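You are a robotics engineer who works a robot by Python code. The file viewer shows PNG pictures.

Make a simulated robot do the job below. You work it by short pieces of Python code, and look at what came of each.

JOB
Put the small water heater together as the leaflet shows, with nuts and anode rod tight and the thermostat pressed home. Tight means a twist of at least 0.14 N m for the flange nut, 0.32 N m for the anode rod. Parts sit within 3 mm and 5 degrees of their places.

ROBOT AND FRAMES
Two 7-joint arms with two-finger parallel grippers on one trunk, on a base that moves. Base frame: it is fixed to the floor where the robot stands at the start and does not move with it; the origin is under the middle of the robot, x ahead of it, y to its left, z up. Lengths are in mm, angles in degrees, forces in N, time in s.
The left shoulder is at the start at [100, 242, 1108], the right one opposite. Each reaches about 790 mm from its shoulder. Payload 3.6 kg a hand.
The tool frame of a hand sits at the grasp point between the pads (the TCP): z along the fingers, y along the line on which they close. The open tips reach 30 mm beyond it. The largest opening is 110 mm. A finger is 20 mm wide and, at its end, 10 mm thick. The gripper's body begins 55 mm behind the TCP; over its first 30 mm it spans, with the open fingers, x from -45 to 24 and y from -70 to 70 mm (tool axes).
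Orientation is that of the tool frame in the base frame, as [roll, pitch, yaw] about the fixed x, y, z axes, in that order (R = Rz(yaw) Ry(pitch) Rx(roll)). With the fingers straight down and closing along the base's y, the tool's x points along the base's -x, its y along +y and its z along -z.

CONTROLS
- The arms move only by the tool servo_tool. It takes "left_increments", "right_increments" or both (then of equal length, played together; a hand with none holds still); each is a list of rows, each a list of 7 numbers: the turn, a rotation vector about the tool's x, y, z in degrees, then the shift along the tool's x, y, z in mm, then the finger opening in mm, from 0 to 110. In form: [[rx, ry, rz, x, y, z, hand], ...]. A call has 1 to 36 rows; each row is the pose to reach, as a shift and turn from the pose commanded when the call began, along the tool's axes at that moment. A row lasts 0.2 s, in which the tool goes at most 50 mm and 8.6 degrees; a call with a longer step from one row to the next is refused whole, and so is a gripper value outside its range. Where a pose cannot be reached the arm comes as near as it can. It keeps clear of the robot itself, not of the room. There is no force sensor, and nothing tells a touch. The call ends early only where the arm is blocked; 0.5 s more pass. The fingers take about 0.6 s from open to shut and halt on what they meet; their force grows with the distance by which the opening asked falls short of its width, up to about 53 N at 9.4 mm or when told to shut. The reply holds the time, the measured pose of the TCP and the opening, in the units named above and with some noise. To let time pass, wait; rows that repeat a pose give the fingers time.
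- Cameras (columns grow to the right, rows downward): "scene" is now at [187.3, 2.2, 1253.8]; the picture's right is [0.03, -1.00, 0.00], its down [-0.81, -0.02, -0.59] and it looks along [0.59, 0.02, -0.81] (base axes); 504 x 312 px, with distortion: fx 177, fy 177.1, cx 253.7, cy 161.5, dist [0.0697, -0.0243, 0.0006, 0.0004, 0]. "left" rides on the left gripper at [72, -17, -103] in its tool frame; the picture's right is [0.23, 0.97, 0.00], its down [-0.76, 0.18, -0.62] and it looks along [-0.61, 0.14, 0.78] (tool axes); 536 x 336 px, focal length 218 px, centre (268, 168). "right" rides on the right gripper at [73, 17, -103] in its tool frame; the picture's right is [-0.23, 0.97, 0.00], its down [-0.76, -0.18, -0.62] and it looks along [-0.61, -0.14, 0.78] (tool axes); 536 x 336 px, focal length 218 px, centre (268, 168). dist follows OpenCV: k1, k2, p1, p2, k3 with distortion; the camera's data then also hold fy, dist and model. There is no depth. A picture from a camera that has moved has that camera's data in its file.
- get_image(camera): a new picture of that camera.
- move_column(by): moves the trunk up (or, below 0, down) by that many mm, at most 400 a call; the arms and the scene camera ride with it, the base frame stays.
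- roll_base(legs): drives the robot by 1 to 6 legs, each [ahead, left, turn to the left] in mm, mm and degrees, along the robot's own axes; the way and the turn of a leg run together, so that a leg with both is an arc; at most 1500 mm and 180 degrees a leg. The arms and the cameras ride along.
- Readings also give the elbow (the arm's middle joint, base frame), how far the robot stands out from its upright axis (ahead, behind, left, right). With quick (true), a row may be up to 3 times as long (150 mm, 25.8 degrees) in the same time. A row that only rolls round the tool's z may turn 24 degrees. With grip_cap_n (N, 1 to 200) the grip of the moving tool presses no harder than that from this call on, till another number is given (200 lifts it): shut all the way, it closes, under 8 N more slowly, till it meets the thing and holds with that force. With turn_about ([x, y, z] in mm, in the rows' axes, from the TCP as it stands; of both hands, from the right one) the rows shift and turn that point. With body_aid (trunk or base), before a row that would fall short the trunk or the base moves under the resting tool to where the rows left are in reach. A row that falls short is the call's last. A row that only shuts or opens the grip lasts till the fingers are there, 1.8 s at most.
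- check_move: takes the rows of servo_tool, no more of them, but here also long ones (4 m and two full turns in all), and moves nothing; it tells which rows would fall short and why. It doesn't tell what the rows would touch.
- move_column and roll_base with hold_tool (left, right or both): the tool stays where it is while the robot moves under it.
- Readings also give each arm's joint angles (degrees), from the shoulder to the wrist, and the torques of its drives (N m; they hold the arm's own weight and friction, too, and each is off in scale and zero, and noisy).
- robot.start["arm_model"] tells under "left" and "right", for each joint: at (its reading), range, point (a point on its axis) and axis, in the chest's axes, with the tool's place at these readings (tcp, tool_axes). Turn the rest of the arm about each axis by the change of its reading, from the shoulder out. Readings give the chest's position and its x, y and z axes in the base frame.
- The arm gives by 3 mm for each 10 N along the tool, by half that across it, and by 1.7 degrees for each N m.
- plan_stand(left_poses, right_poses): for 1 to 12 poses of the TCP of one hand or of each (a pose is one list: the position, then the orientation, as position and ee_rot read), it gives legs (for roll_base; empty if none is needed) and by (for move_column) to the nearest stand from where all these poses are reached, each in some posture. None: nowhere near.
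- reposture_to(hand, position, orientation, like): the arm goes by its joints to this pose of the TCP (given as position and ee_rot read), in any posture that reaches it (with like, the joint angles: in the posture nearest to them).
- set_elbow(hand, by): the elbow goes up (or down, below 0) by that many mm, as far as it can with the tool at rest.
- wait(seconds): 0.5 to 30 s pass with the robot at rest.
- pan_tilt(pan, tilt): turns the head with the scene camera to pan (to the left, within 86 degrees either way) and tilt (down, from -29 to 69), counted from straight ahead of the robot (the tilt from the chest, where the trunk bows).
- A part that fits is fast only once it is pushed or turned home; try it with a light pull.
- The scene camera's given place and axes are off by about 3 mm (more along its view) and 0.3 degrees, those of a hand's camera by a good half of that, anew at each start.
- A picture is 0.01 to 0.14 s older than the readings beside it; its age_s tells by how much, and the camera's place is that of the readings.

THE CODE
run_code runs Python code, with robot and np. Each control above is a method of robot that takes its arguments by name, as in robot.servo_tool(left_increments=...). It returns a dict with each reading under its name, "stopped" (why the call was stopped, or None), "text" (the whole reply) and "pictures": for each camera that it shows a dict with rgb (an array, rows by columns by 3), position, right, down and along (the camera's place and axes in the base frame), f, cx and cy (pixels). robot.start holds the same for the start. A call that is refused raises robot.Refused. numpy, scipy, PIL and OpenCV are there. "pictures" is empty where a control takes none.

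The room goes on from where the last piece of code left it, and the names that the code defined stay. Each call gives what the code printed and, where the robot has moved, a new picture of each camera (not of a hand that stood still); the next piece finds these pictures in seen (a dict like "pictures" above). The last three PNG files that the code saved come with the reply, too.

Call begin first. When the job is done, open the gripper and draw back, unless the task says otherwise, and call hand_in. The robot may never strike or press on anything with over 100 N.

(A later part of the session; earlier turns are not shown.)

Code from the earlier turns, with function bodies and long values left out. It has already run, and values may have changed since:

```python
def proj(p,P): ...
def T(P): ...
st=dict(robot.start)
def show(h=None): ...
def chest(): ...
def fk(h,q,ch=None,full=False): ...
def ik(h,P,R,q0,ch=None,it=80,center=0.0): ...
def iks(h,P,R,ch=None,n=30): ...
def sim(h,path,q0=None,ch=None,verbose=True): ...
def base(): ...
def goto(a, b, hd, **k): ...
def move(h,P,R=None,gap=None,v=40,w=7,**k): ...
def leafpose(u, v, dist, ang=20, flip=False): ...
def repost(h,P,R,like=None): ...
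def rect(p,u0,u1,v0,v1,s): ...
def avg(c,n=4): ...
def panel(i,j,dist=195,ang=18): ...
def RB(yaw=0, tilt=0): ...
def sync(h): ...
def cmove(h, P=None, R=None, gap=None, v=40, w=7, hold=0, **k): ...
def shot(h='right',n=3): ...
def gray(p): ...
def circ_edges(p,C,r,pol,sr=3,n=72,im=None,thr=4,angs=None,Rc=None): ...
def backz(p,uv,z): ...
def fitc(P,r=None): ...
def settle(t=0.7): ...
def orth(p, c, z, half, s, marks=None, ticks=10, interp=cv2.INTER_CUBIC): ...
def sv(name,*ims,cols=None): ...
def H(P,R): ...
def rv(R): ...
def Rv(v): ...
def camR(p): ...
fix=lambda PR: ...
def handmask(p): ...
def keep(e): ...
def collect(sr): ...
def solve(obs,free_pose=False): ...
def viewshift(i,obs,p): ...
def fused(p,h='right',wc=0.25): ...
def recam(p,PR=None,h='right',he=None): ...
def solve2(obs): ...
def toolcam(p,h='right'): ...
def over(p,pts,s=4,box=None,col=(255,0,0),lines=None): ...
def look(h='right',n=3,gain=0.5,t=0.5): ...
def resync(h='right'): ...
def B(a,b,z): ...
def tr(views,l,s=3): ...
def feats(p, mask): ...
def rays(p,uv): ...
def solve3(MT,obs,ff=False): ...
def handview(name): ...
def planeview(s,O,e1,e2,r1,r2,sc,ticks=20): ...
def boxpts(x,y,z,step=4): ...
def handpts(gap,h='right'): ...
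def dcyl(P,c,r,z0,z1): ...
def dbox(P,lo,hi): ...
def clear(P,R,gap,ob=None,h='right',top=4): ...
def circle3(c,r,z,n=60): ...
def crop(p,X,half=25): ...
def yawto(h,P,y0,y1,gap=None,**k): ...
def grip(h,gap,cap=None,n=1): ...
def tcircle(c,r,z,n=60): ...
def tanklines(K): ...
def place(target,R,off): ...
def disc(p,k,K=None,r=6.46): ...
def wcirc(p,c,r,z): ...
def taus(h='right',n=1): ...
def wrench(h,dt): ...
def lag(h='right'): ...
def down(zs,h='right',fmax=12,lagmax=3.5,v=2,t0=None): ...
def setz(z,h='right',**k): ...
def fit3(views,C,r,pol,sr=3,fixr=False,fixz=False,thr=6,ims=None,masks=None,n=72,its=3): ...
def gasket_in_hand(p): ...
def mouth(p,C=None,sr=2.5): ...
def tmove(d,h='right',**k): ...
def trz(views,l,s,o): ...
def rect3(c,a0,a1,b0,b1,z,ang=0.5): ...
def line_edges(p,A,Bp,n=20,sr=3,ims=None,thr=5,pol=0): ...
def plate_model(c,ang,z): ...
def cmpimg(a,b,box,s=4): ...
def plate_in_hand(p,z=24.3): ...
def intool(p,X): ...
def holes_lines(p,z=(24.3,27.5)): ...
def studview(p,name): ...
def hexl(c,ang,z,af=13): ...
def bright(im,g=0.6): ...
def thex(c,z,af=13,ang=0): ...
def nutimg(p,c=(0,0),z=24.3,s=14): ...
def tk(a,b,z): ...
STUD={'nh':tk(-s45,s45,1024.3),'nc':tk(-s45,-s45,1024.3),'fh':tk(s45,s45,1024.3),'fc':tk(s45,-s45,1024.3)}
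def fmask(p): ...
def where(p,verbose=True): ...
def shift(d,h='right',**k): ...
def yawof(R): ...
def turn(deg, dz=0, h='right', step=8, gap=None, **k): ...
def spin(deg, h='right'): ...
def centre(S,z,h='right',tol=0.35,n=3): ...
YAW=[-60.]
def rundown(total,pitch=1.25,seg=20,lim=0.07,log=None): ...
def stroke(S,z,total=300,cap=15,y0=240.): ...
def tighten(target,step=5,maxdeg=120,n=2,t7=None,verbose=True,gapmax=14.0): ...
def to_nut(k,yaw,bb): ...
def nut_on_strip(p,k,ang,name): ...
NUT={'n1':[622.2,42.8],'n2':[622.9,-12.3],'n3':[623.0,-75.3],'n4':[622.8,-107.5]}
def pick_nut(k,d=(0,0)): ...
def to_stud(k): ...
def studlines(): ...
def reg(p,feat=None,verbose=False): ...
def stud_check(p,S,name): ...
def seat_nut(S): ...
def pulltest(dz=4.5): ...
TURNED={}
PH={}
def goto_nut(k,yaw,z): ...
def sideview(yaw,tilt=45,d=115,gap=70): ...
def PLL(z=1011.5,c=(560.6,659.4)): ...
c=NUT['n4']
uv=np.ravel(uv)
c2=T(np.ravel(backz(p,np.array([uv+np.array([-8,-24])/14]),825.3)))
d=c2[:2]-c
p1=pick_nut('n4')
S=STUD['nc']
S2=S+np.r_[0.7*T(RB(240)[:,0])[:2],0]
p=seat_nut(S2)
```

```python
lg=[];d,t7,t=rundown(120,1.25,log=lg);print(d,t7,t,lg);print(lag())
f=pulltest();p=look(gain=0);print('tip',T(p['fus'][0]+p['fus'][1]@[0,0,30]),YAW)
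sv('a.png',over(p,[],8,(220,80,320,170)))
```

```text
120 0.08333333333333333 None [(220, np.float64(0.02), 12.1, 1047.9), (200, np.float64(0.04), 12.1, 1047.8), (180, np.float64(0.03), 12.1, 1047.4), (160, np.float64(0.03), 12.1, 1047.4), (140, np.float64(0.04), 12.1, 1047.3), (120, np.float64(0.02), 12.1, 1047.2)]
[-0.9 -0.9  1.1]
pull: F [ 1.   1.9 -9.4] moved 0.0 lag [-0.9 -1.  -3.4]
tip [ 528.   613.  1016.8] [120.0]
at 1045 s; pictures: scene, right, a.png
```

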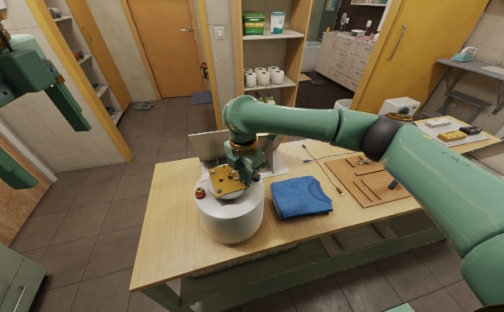

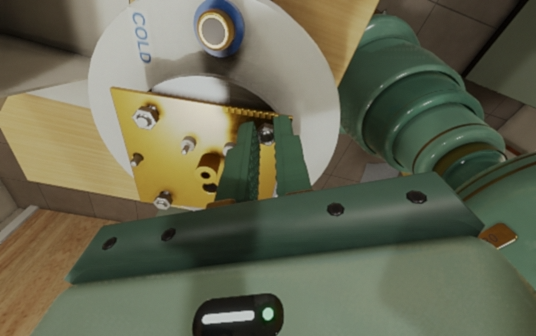

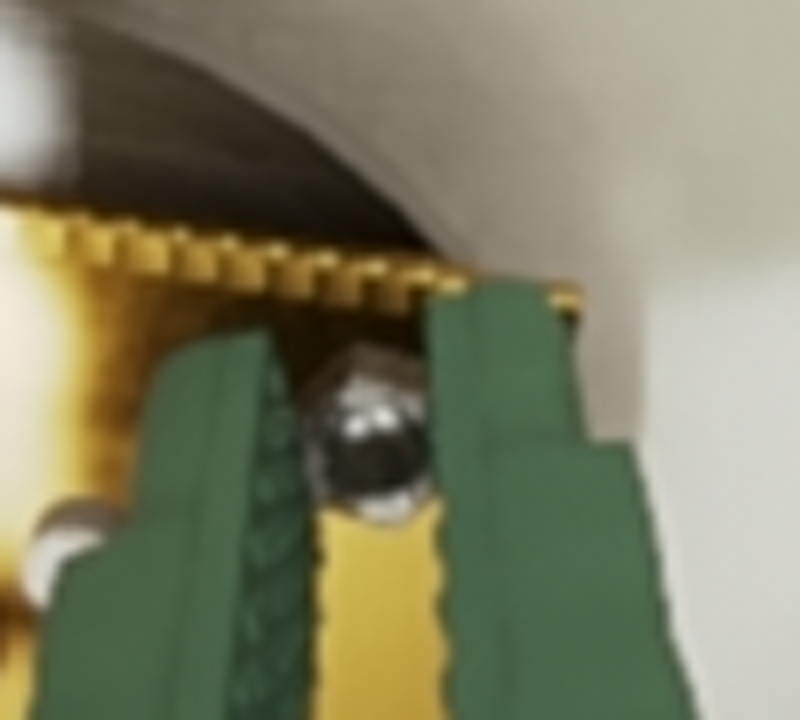

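```python
TURNED['nc']=120
def zfor(k): return max(1043.6,1047.5-1.25*(TURNED[k]-120)/360)
def strokes(k,n,upto=1400):
    for i in range(n):
        tot=min(300,upto-TURNED[k])
        if tot<=0:break
        d,t7,t=stroke(STUD[k],zfor(k),tot);TURNED[k]+=d;PH[k]=YAW[0]%60;print(k,TURNED[k],YAW)
        if t is not None:return t
strokes('nc',2)
p=look(gain=0);sv('a.png',over(p,[],8,(220,80,320,170)));show('right')
```

```text
centre [-0.6  0.2 -0. ] gap 12.5 turned 300 dz -2.2 t None t7s [0.05, 0.02, 0.05, 0.04, 0.0, 0.01, 0.01, 0.02, 0.02, 0.03, 0.05, 0.02, 0.01, 0.03, 0.03] gap 12.5 lag [-1.4 -0.6 -0.5]
nc 420 [np.float64(-60.0)]
centre [-0.5 -0.8 -0.8] gap 12.2 turned 300 dz -1.1 t None t7s [0.04, 0.01, -0.06, 0.03, 0.01, -0.03, 0.04, -0.04, 0.03, 0.02, 0.0, 0.0, 0.01, 0.01, 0.04] gap 12.2 lag [-1.5 -0.6 -0.6]
nc 720 [np.float64(-60.0)]
right [649.2, 482.3, 1044.8] [179.7, 0.2, 107.5] gap 12.2 q [108.2, 21.5, -113.5, 93.2, 125.9, -84.4, 151.5] elb [463.4, 277.8, 1321.7]
base [201.5, 673.1, -13.0] out [540.0, 281.0, 499.0, 403.0] chest [231.3, 667.8, 1267.2] trav [-379.0, 384.0] t 1092.3
at 1092 s; pictures: scene, right, a.png
```

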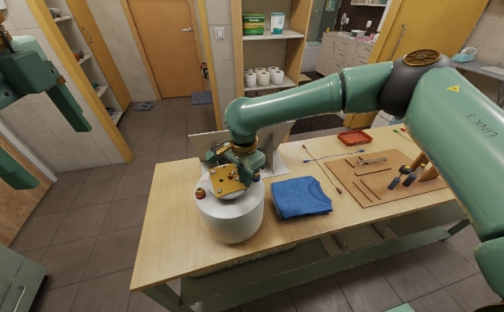

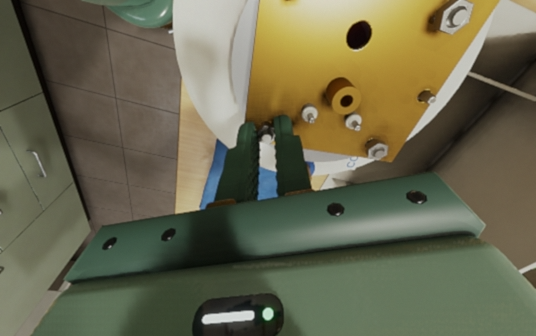

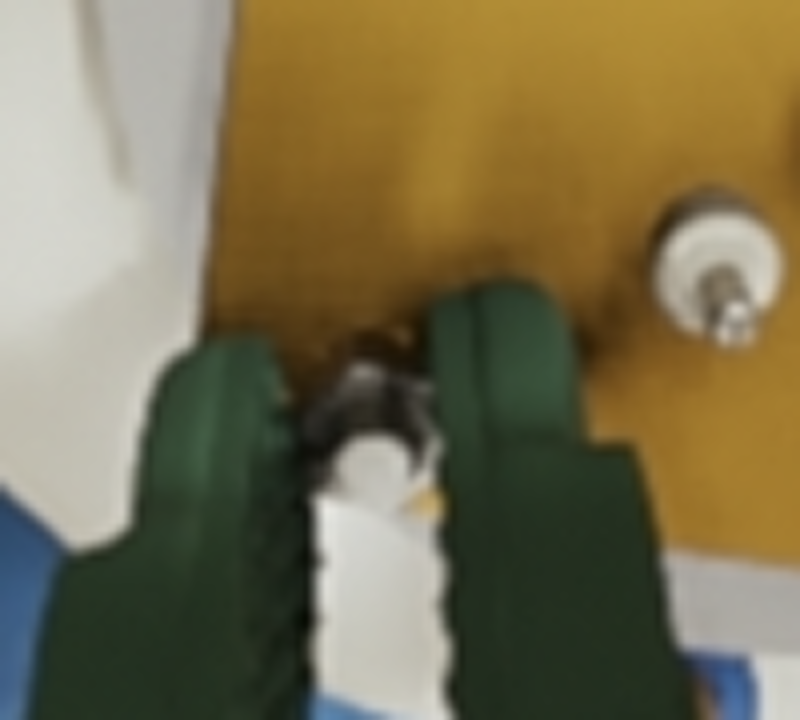

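```python
t=strokes('nc',3,upto=1380)
p=look(gain=0);sv('a.png',over(p,[],8,(220,80,320,170)));show('right')
```

```text
centre [-0.   0.2  0.1] gap 12.2 turned 300 dz -1.4 t None t7s [0.05, 0.01, 0.0, -0.02, 0.04, -0.07, 0.0, 0.02, 0.02, -0.01, 0.04, 0.03, 0.04, 0.02, 0.03] gap 12.3 lag [-1.1 -0.9 -0.4]
nc 1020 [np.float64(-60.0)]
centre [-0.2 -0.1  0.4] gap 12.2 turned 300 dz -1.8 t None t7s [-0.01, -0.02, 0.04, 0.03, 0.02, 0.04, 0.01, -0.04, 0.03, 0.01, 0.04, 0.02, 0.02, -0.07, 0.02] gap 12.2 lag [-1.9 -0.4 -0. ]
nc 1320 [np.float64(-60.0)]
centre [-0.4  0.2  0. ] gap 12.4 turned 60 dz -0.4 t None t7s [0.01, 0.02, 0.05] gap 12.5 lag [-1.   0.1  0.2]
nc 1380 [np.float64(180.0)]
right [649.8, 482.9, 1043.6] [-179.9, -0.2, -12.7] gap 12.5 q [79.1, 23.3, -74.1, 92.9, 119.0, -124.2, -70.4] elb [457.2, 272.2, 1191.9]
base [201.5, 673.1, -13.0] out [581.0, 281.0, 498.0, 409.0] chest [232.4, 668.6, 1265.9] trav [-379.0, 384.0] t 1153.2
at 1153 s; pictures: scene, right, a.png
```

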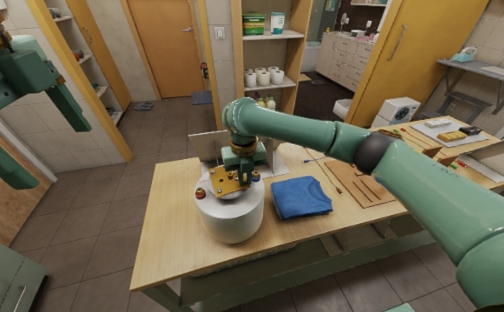

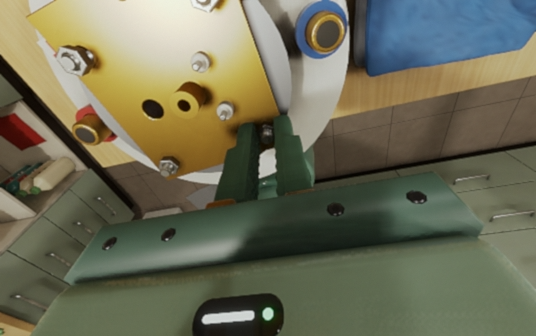

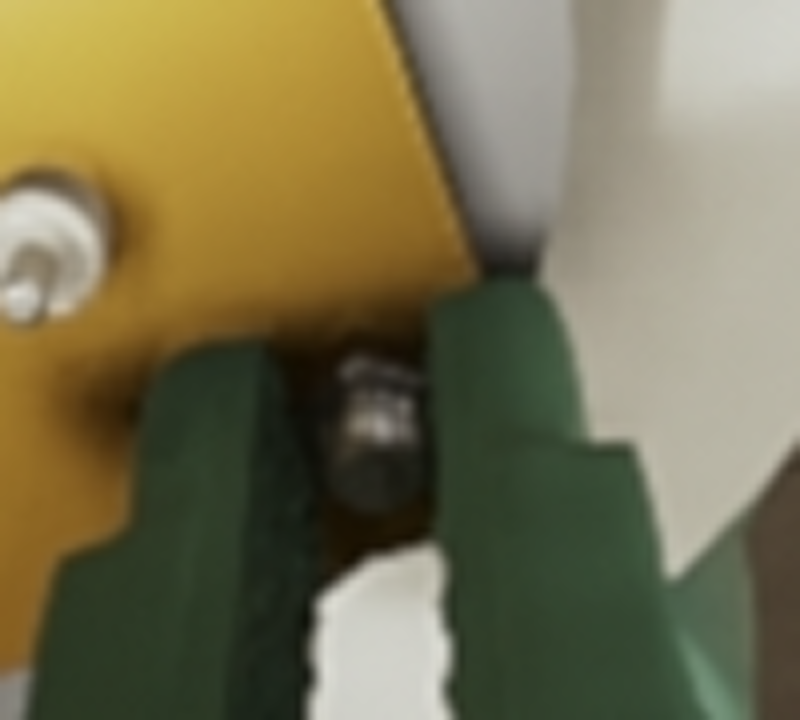

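```python
print([j['range'] for j in robot.start['arm_model']['right']['joints']] if 'joints' in robot.start['arm_model']['right'] else robot.start['arm_model']['right'])
def visit(k,z=None,movebase=True,y0=240):
    S=STUD[k];grip('right',20);setz(1055,v=5);setz(1085,v=20)
    y=PH[k]+60*np.floor((y0-PH[k])/60+1e-6)
    if movebase and abs(T([*base()[:2],0])[1]-(S[1]+90))>30:
        setz(1110,v=20);goto(50,S[1]+90,0);resync()
    yawto('right',B(*S[:2],1085),YAW[0],y,v=20);YAW[0]=float(y)
    look();cmove('right',B(*S[:2],1062),RB(y),v=8);p,e=centre(S,1062);print('centre',e)
    return p
p=visit('fh');S=STUD['fh'];show('right')
sv('a.png',over(p,[],10,(230,80,310,160),lines=[circle3(S,3.3,S[2]),hexl(S[:2],YAW[0]+90,1023.3)]))
```

```text
{'at': [146.3, 32.05, -77.28, 107.11, -95.22, 139.66, -145.77], 'range': [[-66.0, 170.0], [-23.0, 147.0], [-147.0, 147.0], [2.0, 144.0], [-164.0, 164.0], [-164.0, 164.0], [-172.0, 172.0]], 'point': [[19.3, -173.7, 0.1], [19.3, -241.8, 0.1], [63.3, -291.4, 66.2], [168.9, -383.2, 236.4], [179.3, -303.7, 290.3], [171.6, -118.4, 353.2], [183.9, -118.4, 299.6]], 'axis': [[0.0, -1.0, 0.0], [0.8323, 0.0, -0.5543], [0.4698, -0.5307, 0.7054], [-0.8766, -0.1866, 0.4435], [-0.0391, 0.9463, 0.321], [-0.364, 0.7157, -0.596], [0.2228, 0.0003, -0.9749]], 'slides': [False, False, False, False, False, False, False], 'tcp': [214.0, -118.4, 168.0], 'tool_axes': [[-0.9749, -0.0006, -0.2228], [-0.0007, 1.0, 0.0001], [0.2228, 0.0003, -0.9749]]}
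base bench [ 44.5 799. ] 0.0
centre [ 0.2  0.4 -0.6]
right [737.4, 554.6, 1061.9] [-179.9, -0.3, 47.3] gap 20.6 q [74.0, 12.2, -55.9, 72.7, 114.7, -140.8, -136.7] elb [500.4, 410.1, 1170.5]
base [220.4, 769.2, -12.8] out [624.0, 281.0, 499.0, 362.0] chest [254.3, 758.3, 1266.2] trav [-380.0, 383.0] t 1164.5
at 1165 s; pictures: scene, right, left, a.png
```

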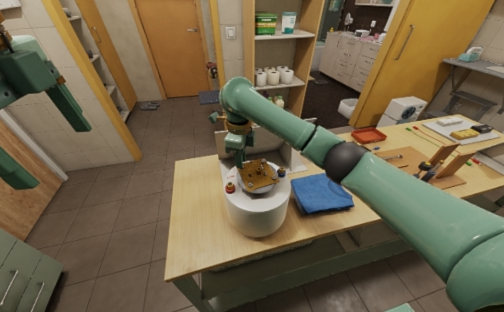

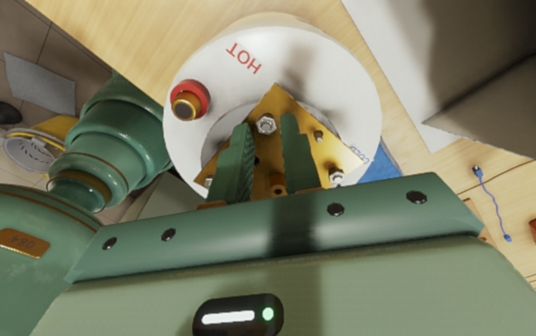

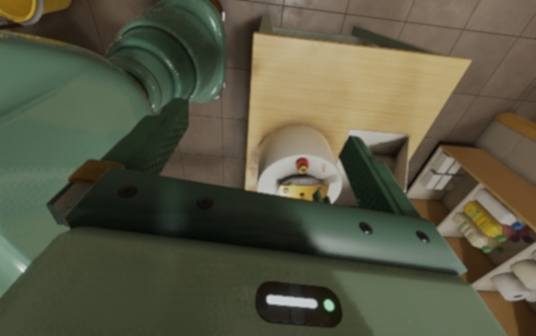

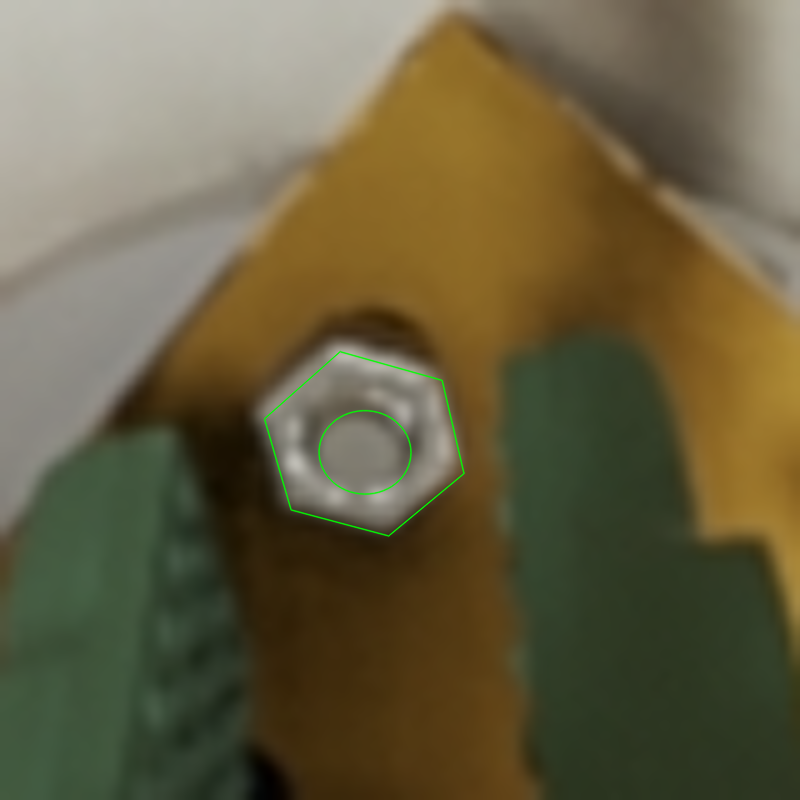

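```python
setz(1048,v=3)
t=strokes('fh',3,upto=1380)
p=look(gain=0);sv('a.png',over(p,[],8,(220,80,320,170)));show('right')
```

```text
centre [-0.8 -1.1 -0.5] gap 12.2 turned 300 dz -2.3 t None t7s [0.03, 0.04, 0.03, 0.05, 0.01, 0.03, -0.03, 0.05, 0.05, -0.01, 0.05, 0.04, 0.03, 0.05, 0.05] gap 12.2 lag [ 0.1 -0.1 -0.8]
fh 420 [np.float64(-60.0)]
centre [-0.4  0.1  0.9] gap 12.4 turned 300 dz -0.2 t None t7s [0.06, 0.04, 0.03, 0.05, 0.03, 0.03, 0.01, 0.01, 0.04, 0.04, 0.03, -0.01, 0.03, -0.02, -0.03] gap 12.4 lag [-0.3  0.4  0.4]
fh 720 [np.float64(-60.0)]
centre [-0.  -0.1  0.3] gap 12.5 turned 300 dz -2.2 t None t7s [-0.01, -0.03, 0.0, -0.01, 0.01, -0.02, -0.01, 0.01, -0.02, 0.03, -0.02, -0.01, 0.0, 0.02, 0.04] gap 12.5 lag [ 0.2  1.  -1. ]
fh 1020 [np.float64(-60.0)]
right [737.1, 555.5, 1043.2] [-179.8, 0.0, 107.4] gap 12.5 q [98.3, 16.9, -101.9, 71.9, 126.3, -97.1, 143.3] elb [508.2, 388.1, 1275.9]
base [220.4, 769.2, -12.8] out [608.0, 281.0, 499.0, 377.0] chest [253.7, 758.1, 1266.6] trav [-380.0, 383.0] t 1232.7
at 1233 s; pictures: scene, right, a.png
```

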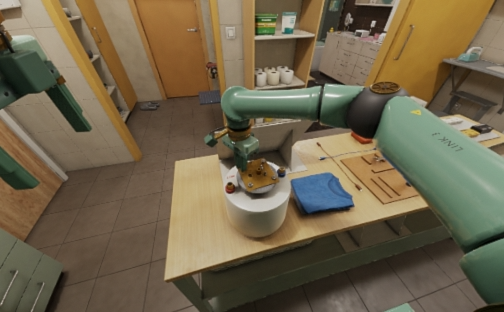

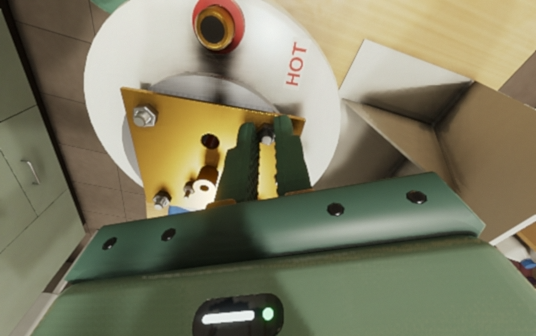

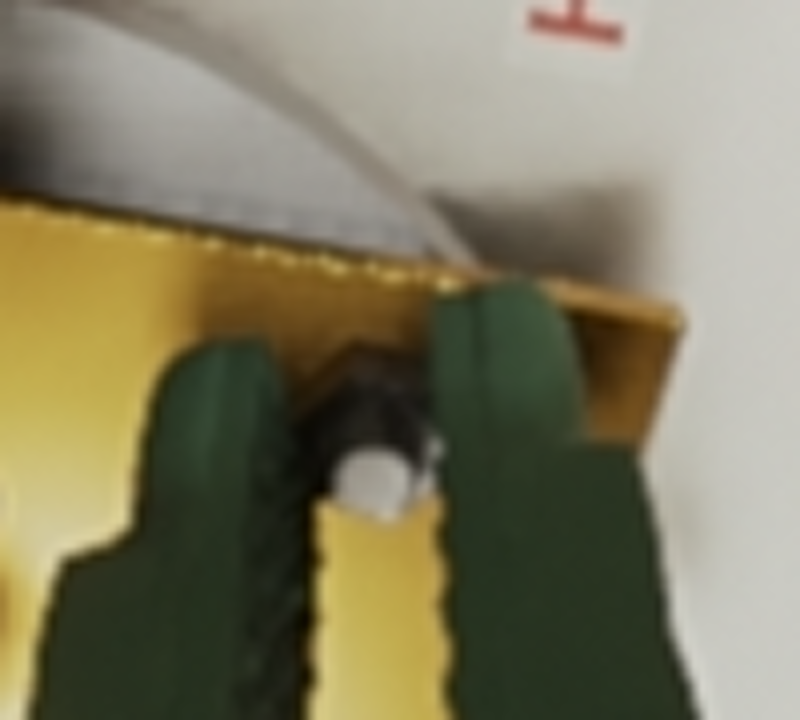

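```python
def zfor(k): return max(1044.2,1047.5-1.25*(TURNED[k]-120)/360)
PITCH=0.8
t=strokes('fh',3,upto=1380)
p=visit('fc');S=STUD['fc'];show('right')
sv('a.png',over(p,[],10,(230,80,310,160),lines=[circle3(S,3.3,S[2]),hexl(S[:2],YAW[0]+90,1023.3)]))
```

```text
centre [-1.2  0.  -0. ] gap 12.4 turned 300 dz 1.4 t None t7s [0.04, 0.04, 0.02, 0.02, 0.05, 0.01, 0.05, 0.04, 0.05, 0.04, 0.04, 0.05, 0.03, 0.04, 0.03] gap 12.4 lag [0.5 0.8 1.2]
fh 1320 [np.float64(-60.0)]
centre [-0.1 -0.3  1. ] gap 12.6 turned 60 dz -0.2 t None t7s [0.02, 0.03, 0.01] gap 12.6 lag [ 0.2  0.5 -0.1]
fh 1380 [np.float64(180.0)]
base bench [ 54.6 711.8] 0.10000000000000142
centre [0.2 1.  0.1]
right [729.1, 475.3, 1060.4] [-179.9, 0.1, 47.6] gap 20.4 q [74.6, 10.7, -56.0, 70.0, 113.6, -140.2, -138.4] elb [490.6, 337.0, 1170.0]
base [210.9, 682.1, -12.7] out [629.0, 285.0, 499.0, 354.0] chest [241.3, 675.7, 1265.5] trav [-381.0, 383.0] t 1289.1
at 1289 s; pictures: scene, right, left, a.png
```

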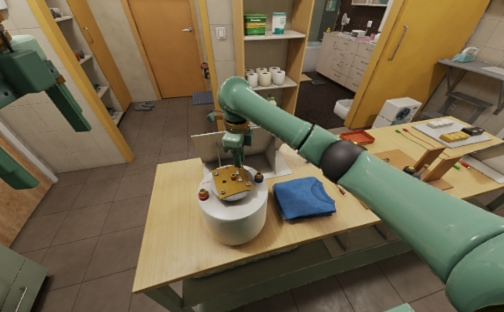

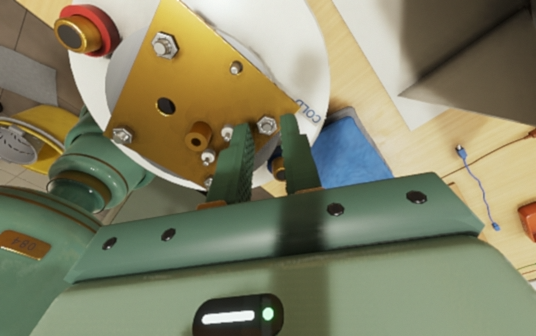

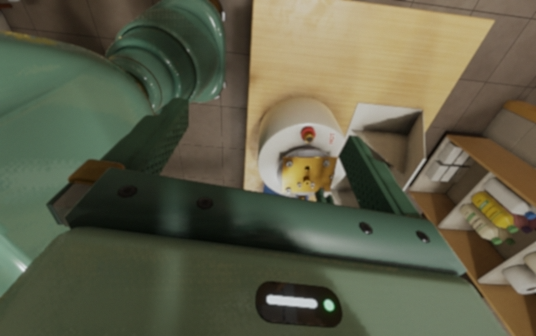

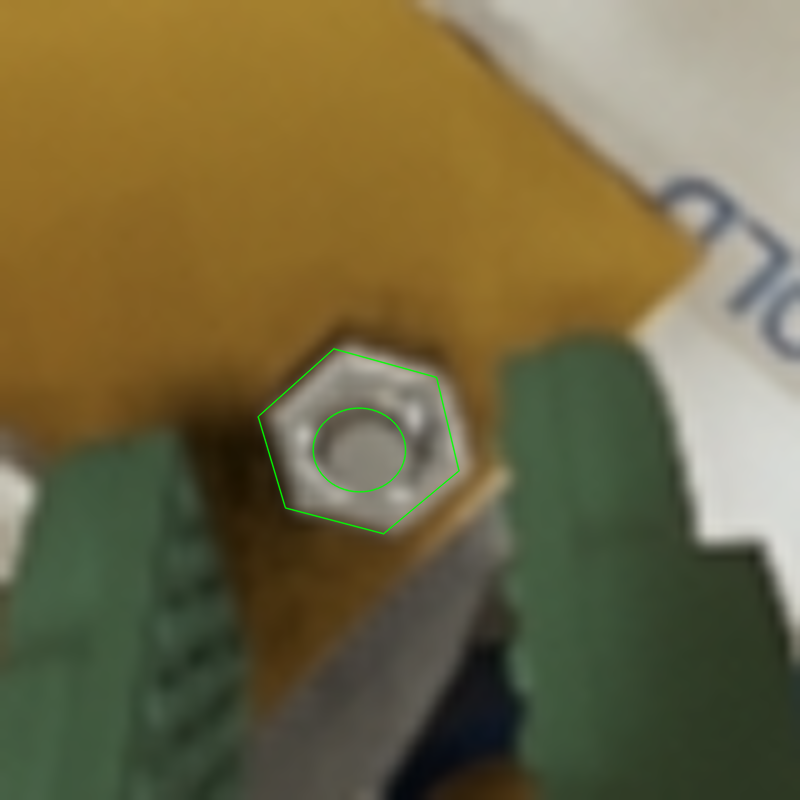

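```python
setz(1048,v=3);PITCH=1.1
t=strokes('fc',3,upto=1380)
p=look(gain=0);sv('a.png',over(p,[],8,(220,80,320,170)));show('right')
```

```text
centre [-0.3  0.1  0.4] gap 12.4 turned 300 dz -0.6 t None t7s [0.04, 0.05, 0.03, 0.04, 0.03, 0.06, 0.06, 0.01, 0.02, 0.01, 0.02, 0.04, 0.01, 0.01, 0.01] gap 12.4 lag [-0.2  0.5  0.5]
fc 420 [np.float64(-60.0)]
centre [0.3 0.7 1.3] gap 12.4 turned 300 dz -1.1 t None t7s [0.0, 0.03, 0.05, 0.05, -0.01, 0.04, 0.02, 0.01, 0.06, 0.02, 0.02, 0.04, 0.04, 0.01, 0.05] gap 12.4 lag [0.1 0.9 0.2]
fc 720 [np.float64(-60.0)]
centre [ 0.3  0.1 -0.2] gap 12.3 turned 300 dz -2.6 t None t7s [0.05, 0.04, 0.06, 0.03, 0.03, 0.01, 0.03, 0.02, 0.03, 0.04, 0.02, -0.01, 0.02, 0.07, 0.02] gap 12.3 lag [-0.2 -1.  -1.9]
fc 1020 [np.float64(-60.0)]
right [729.0, 474.6, 1042.8] [-180.0, 0.0, 107.3] gap 12.3 q [98.6, 15.6, -102.5, 70.0, 126.6, -96.5, 142.4] elb [496.7, 313.8, 1277.3]
base [210.9, 682.1, -12.7] out [613.0, 285.0, 499.0, 371.0] chest [240.7, 677.1, 1265.7] trav [-381.0, 383.0] t 1361.1
at 1361 s; pictures: scene, right, a.png
```

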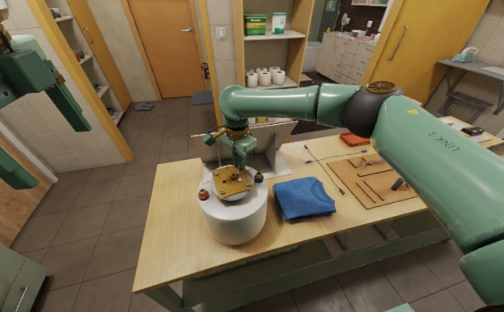

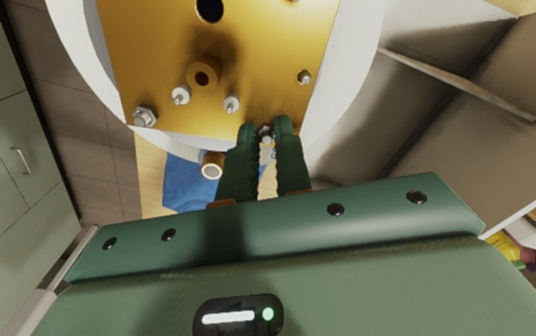

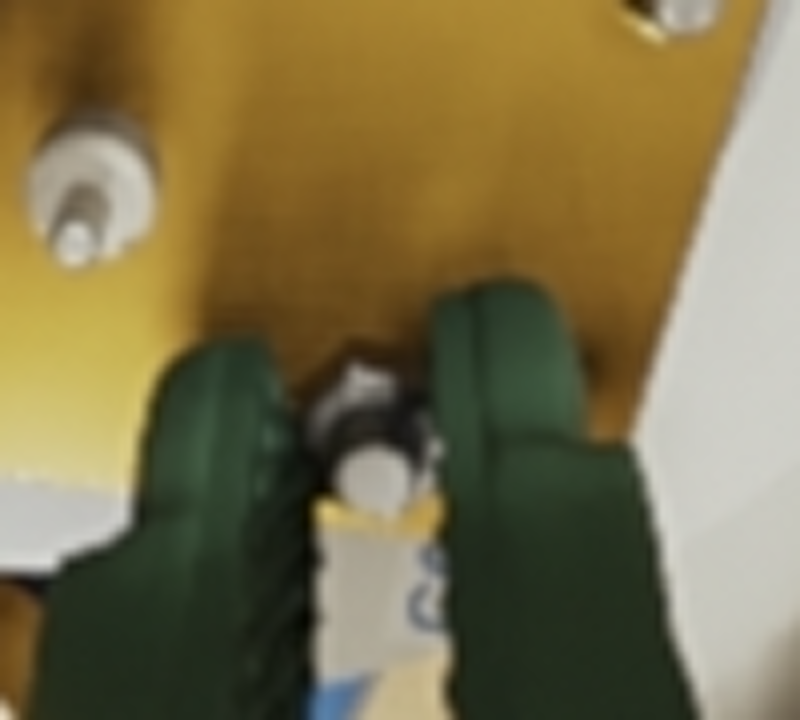

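```python
PITCH=0.8
if t is None: t=strokes('fc',3,upto=1380)
p=look(gain=0);sv('a.png',over(p,[],8,(220,80,320,170)));show('right')
```

```text
centre [-0.1 -0.8  1.5] gap 12.4 turned 300 dz -1.1 t None t7s [0.01, -0.02, 0.0, 0.0, 0.0, -0.02, 0.02, 0.03, -0.02, 0.05, 0.02, -0.01, 0.0, 0.01, 0.03] gap 12.4 lag [-0.6 -0.5 -0.5]
fc 1320 [np.float64(-60.0)]
centre [-0.7 -0.3  0. ] gap 12.6 turned 60 dz -1.3 t None t7s [0.05, 0.01, 0.04] gap 12.6 lag [-2.  -0.5  0.1]
fc 1380 [np.float64(180.0)]
right [727.6, 475.6, 1044.2] [179.7, -0.2, -12.8] gap 12.6 q [77.4, 13.5, -65.3, 70.6, 112.4, -128.8, -83.2] elb [485.9, 324.4, 1184.8]
base [210.9, 682.1, -12.7] out [652.0, 285.0, 498.0, 366.0] chest [240.9, 676.5, 1266.1] trav [-381.0, 383.0] t 1399.6
at 1400 s; pictures: scene, right, a.png
```

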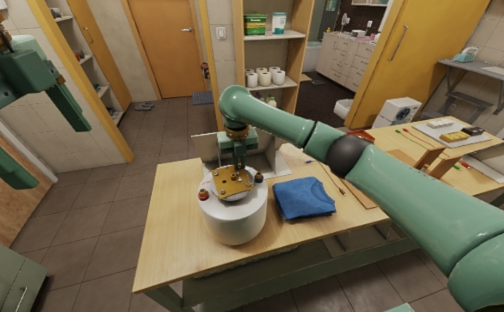

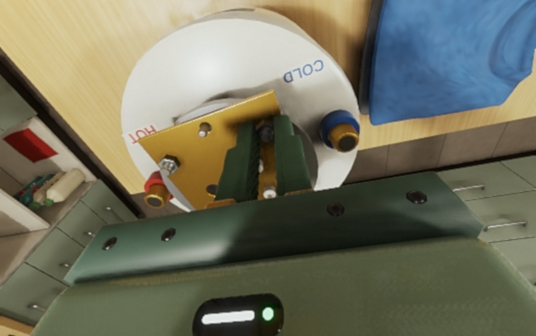

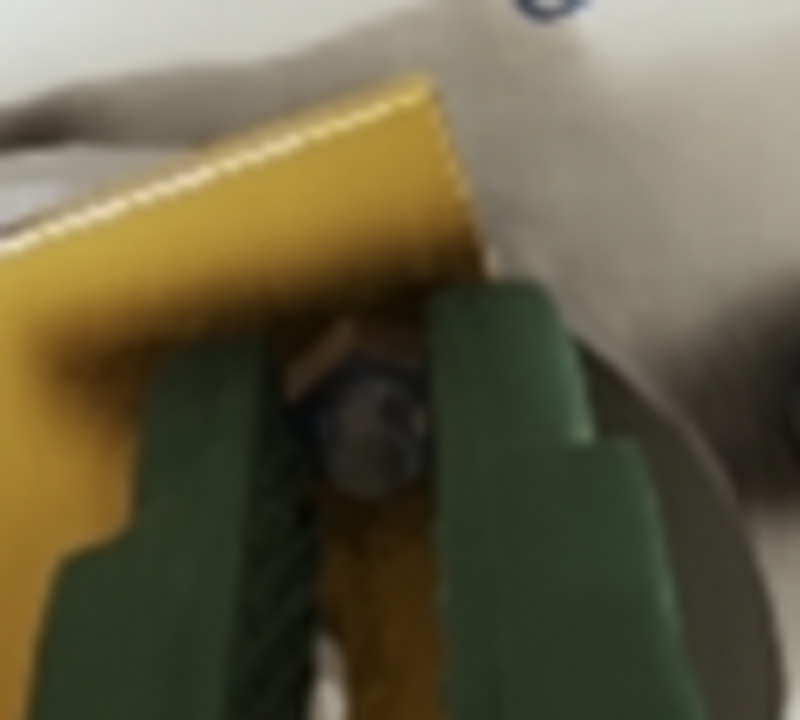

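```python
TURNED['nh']=1360
def stage(k,target,maxdeg,cap=35,step=10,z=1043.6,here=False,y0=215,n=2):
    S=STUD[k]
    if not here:
        visit(k,movebase=False,y0=y0);setz(1046,v=3)
    else: grip('right',20)
    p,e=centre(S,z);grip('right',0,cap);settle();g=st['right_finger_gap']
    print(k,'centre',e,'gap',g,'z',st['right_position'][2])
    d,t=tighten(target,step,maxdeg,n,gapmax=13.6);TURNED[k]+=d;PH[k]=YAW[0]%60
    print(k,'turned',TURNED[k],'t',round(t,3),'z',st['right_position'][2],'lag',lag())
    return d,t
stage('fc',0.10,100,here=True)
grip('right',20);setz(1055,v=5);setz(1110,v=20);goto(50,750,0);resync()
p=visit('nh',movebase=False,y0=215);S=STUD['nh'];show('right')
sv('a.png',over(p,[],10,(230,80,310,160),lines=[circle3(S,3.3,S[2]),hexl(S[:2],YAW[0]+90,1018.3)]))
```

```text
fc centre [ 0.  -0.3 -0.4] gap 12.6 z 1043.8
t7 zero 0.11 [(10, 0.01, 12.6), (20, 0.03, 12.6), (30, 0.06, 12.6), (40, 0.06, 12.6), (50, 0.02, 12.6), (60, 0.04, 12.6), (70, 0.07, 12.6), (80, 0.09, 12.6), (90, 0.1, 12.6)]
fc turned 1470 t 0.102 z 1043.9 lag [-0.3 -0.4  0.3]
base bench [ 50.7 752.2] 0.10000000000000142
centre [ 0.6 -1.   0.2]
right [656.7, 562.3, 1061.6] [-179.8, 0.1, 9.2] gap 20.4 q [75.3, 16.8, -66.2, 92.9, 123.8, -137.9, -80.4] elb [478.7, 345.3, 1172.8]
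base [216.2, 722.2, -12.7] out [567.0, 281.0, 499.0, 376.0] chest [245.4, 714.8, 1265.7] trav [-380.0, 383.0] t 1442.7
at 1443 s; pictures: scene, right, left, a.png
```

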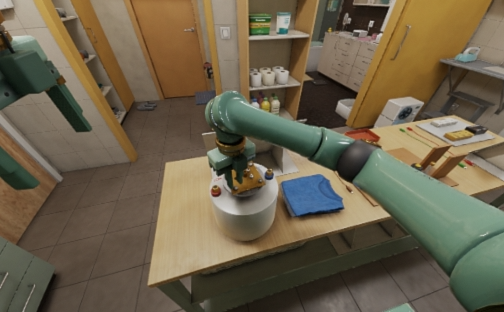

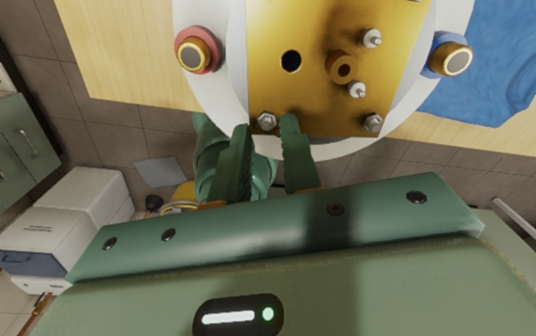

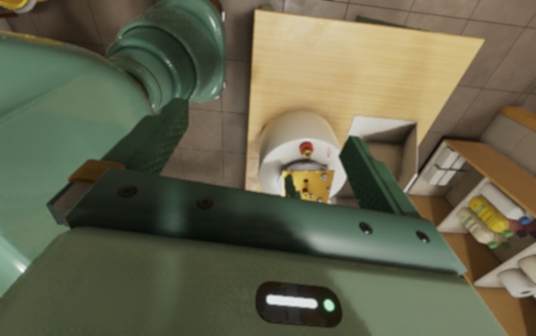

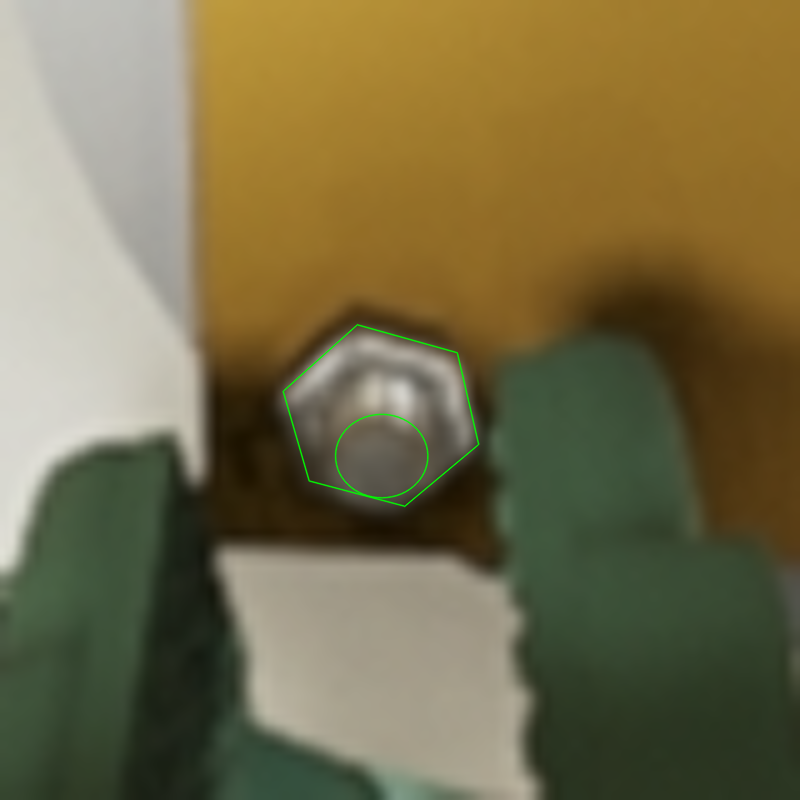

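```python
setz(1046,v=3);stage('nh',0.10,100,here=True)
stage('nc',0.10,110);stage('fh',0.10,110)
p=look(gain=0);sv('a.png',over(p,[],8,(220,80,320,170)));show('right')
```

```text
nh centre [-0.9 -0.2  0.5] gap 12.0 z 1043.0
t7 zero 0.12 [(10, 0.02, 11.9), (20, 0.03, 11.9), (30, 0.05, 11.9), (40, 0.01, 11.9), (50, 0.05, 11.9), (60, 0.07, 11.9), (70, 0.05, 11.9), (80, 0.08, 12.0), (90, 0.1, 12.0)]
nh turned 1450 t 0.102 z 1043.0 lag [-1.4  0.4 -0.6]
centre [-0.7 -0.9 -0.2]
nc centre [-0.9  0.1  0.3] gap 12.1 z 1043.6
t7 zero 0.098 [(10, -0.02, 12.1), (20, -0.01, 12.1), (30, -0.03, 12.1), (40, -0.0, 12.1), (50, 0.06, 12.1), (60, 0.06, 12.1), (70, 0.06, 12.1), (80, 0.07, 12.1), (90, 0.08, 11.9), (100, 0.07, 12.5), (110, 0.11, 12.5)]
nc turned 1490 t 0.115 z 1043.4 lag [-1.1 -0.  -0.2]
centre [ 0.2 -0.1  0.2]
fh centre [-0.1  0.6  0.4] gap 12.3 z 1043.1
t7 zero 0.09 [(10, 0.01, 12.3), (20, -0.01, 12.3), (30, 0.02, 12.3), (40, 0.04, 12.3), (50, 0.08, 12.3), (60, 0.06, 12.3), (70, 0.11, 12.3)]
fh turned 1450 t 0.114 z 1044.7 lag [-0.1  0.8  1.1]
right [736.7, 555.3, 1044.7] [-179.8, 0.3, -82.9] gap 12.3 q [79.1, 8.4, -68.1, 67.3, 112.0, -125.6, -12.2] elb [503.1, 389.9, 1188.2]
base [216.2, 722.2, -12.7] out [607.0, 281.0, 499.0, 336.0] chest [244.2, 715.1, 1265.7] trav [-380.0, 383.0] t 1548.0
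at 1548 s; pictures: scene, right, a.png
```

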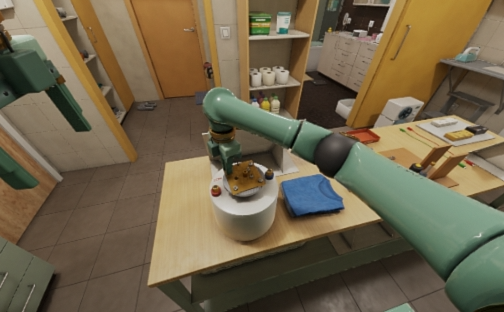

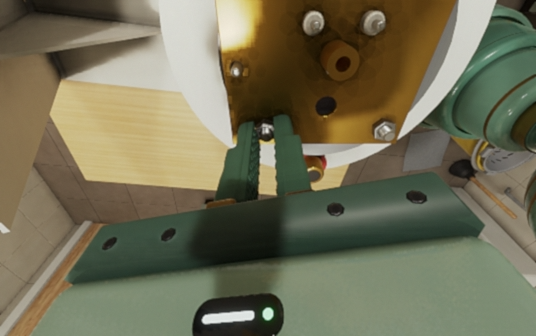

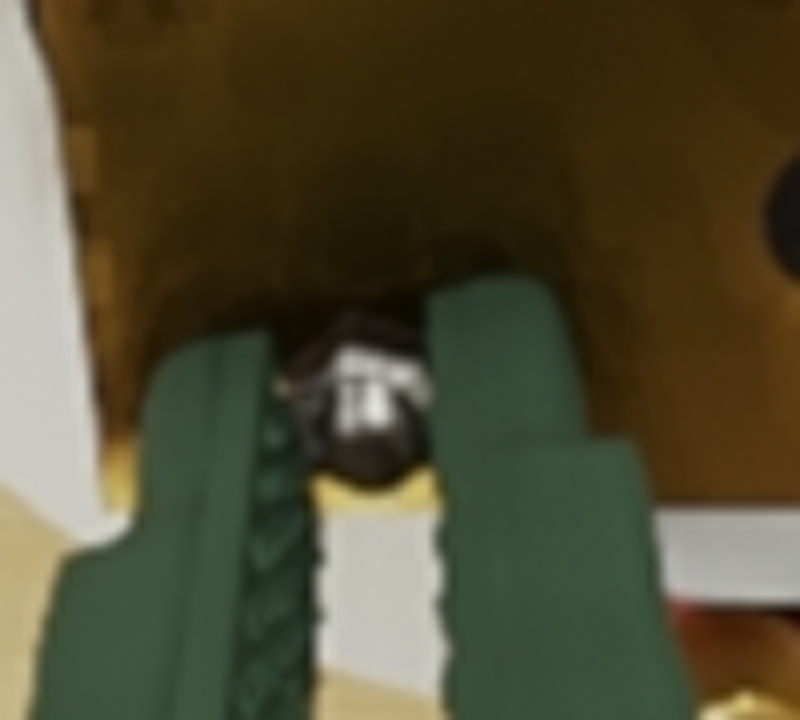

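```python
for k in ['fc','nh','nc','fh']: stage(k,0.17,80,cap=45,z=1043.4)
p=look(gain=0);sv('a.png',over(p,[],8,(220,80,320,170)));print(TURNED,PH)
```

```text
centre [ 0.3 -0.7  0.3]
fc centre [ 0.3 -0.2 -0.1] gap 12.1 z 1043.1
t7 zero 0.12 [(10, 0.07, 12.1), (20, 0.12, 12.2), (30, 0.13, 12.2), (40, 0.18, 12.4)]
fc turned 1510 t 0.182 z 1043.1 lag [-0.3 -0.7 -0.4]
centre [-0.4 -0.  -0.2]
nh centre [1.3 0.7 0.7] gap 12.0 z 1043.8
t7 zero 0.12 [(10, 0.06, 12.0), (20, 0.07, 12.0), (30, 0.11, 12.1), (40, 0.14, 12.1), (50, 0.19, 12.2)]
nh turned 1500 t 0.186 z 1043.7 lag [-1.1  0.3  0.3]
centre [-0.7 -0.7 -0.3]
nc centre [-1.1  0.1 -0.1] gap 12.0 z 1044.0
t7 zero 0.29 [(10, 0.04, 12.0), (20, 0.05, 12.0), (30, 0.07, 12.5), (40, 0.04, 13.1), (50, -0.05, 13.7)]
nc turned 1540 t -0.05 z 1043.9 lag [-0.4 -0.5  0.5]
centre [-0.  -0.7 -0.7]
fh centre [-0.9 -0.1 -0.3] gap 12.2 z 1043.2
t7 zero 0.145 [(10, 0.13, 12.2), (20, 0.12, 12.2), (30, 0.12, 12.2), (40, 0.14, 12.3), (50, 0.13, 12.2), (60, 0.17, 12.3), (70, 0.17, 13.0)]
fh turned 1520 t 0.171 z 1043.0 lag [-0.1 -0.8 -0.4]
{'fh': 1520, 'fc': 1510, 'nc': 1540, 'nh': 1500} {'fh': 40.0, 'nh': 2.0, 'fc': 50.0, 'nc': 20.0}
at 1670 s; pictures: scene, right, a.png
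```

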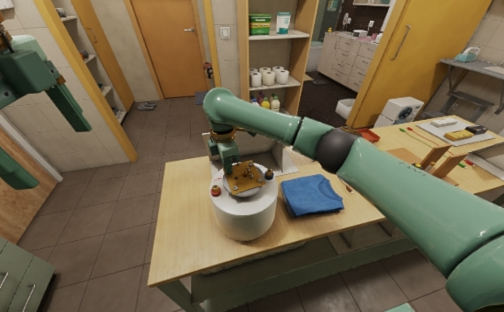

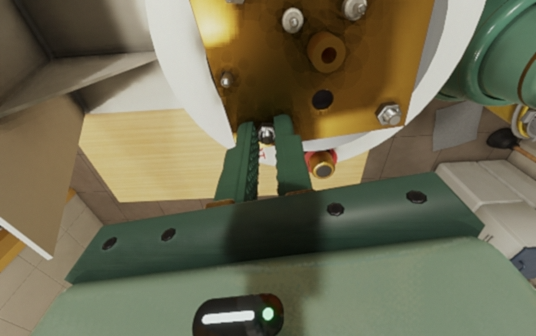

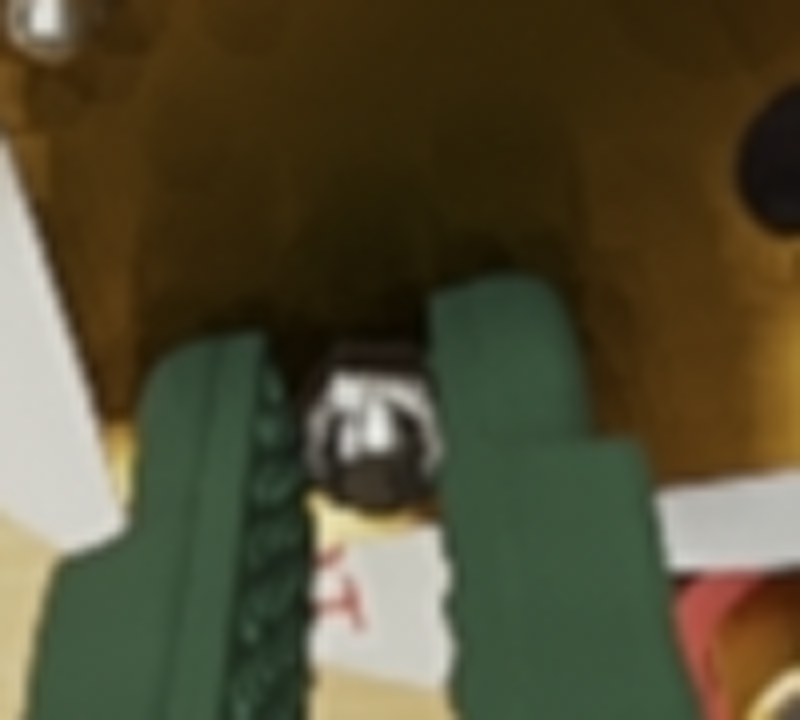

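```python
HV={}
for k in ['fh','fc','nh','nc']:
    HV[k]=(visit(k,movebase=False,y0=215),YAW[0])
ims=[]
for k,(p,y) in HV.items():
    S=STUD[k];ims.append(over(p,[],14,(246,100,288,142),lines=[circle3(S,3.3,S[2]),hexl(S[:2],y+90,1017.6)]))
ims2=[over(p,[],14,(246,100,288,142)) for p,y in HV.values()]
sv('a.png',*ims[:2],*ims2[:2],cols=2);sv('b.png',*ims[2:],*ims2[2:],cols=2);print({k:v[1] for k,v in HV.items()})
```

```text
centre [ 0.6 -0.4  0.1]
centre [ 0.5 -0.1  0.2]
centre [-0.6 -0.3 -0.2]
centre [-0.4 -0.8 -0. ]
{'fh': 160.0, 'fc': 170.0, 'nh': 182.0, 'nc': 200.0}
at 1703 s; pictures: scene, right, a.png, b.png
```

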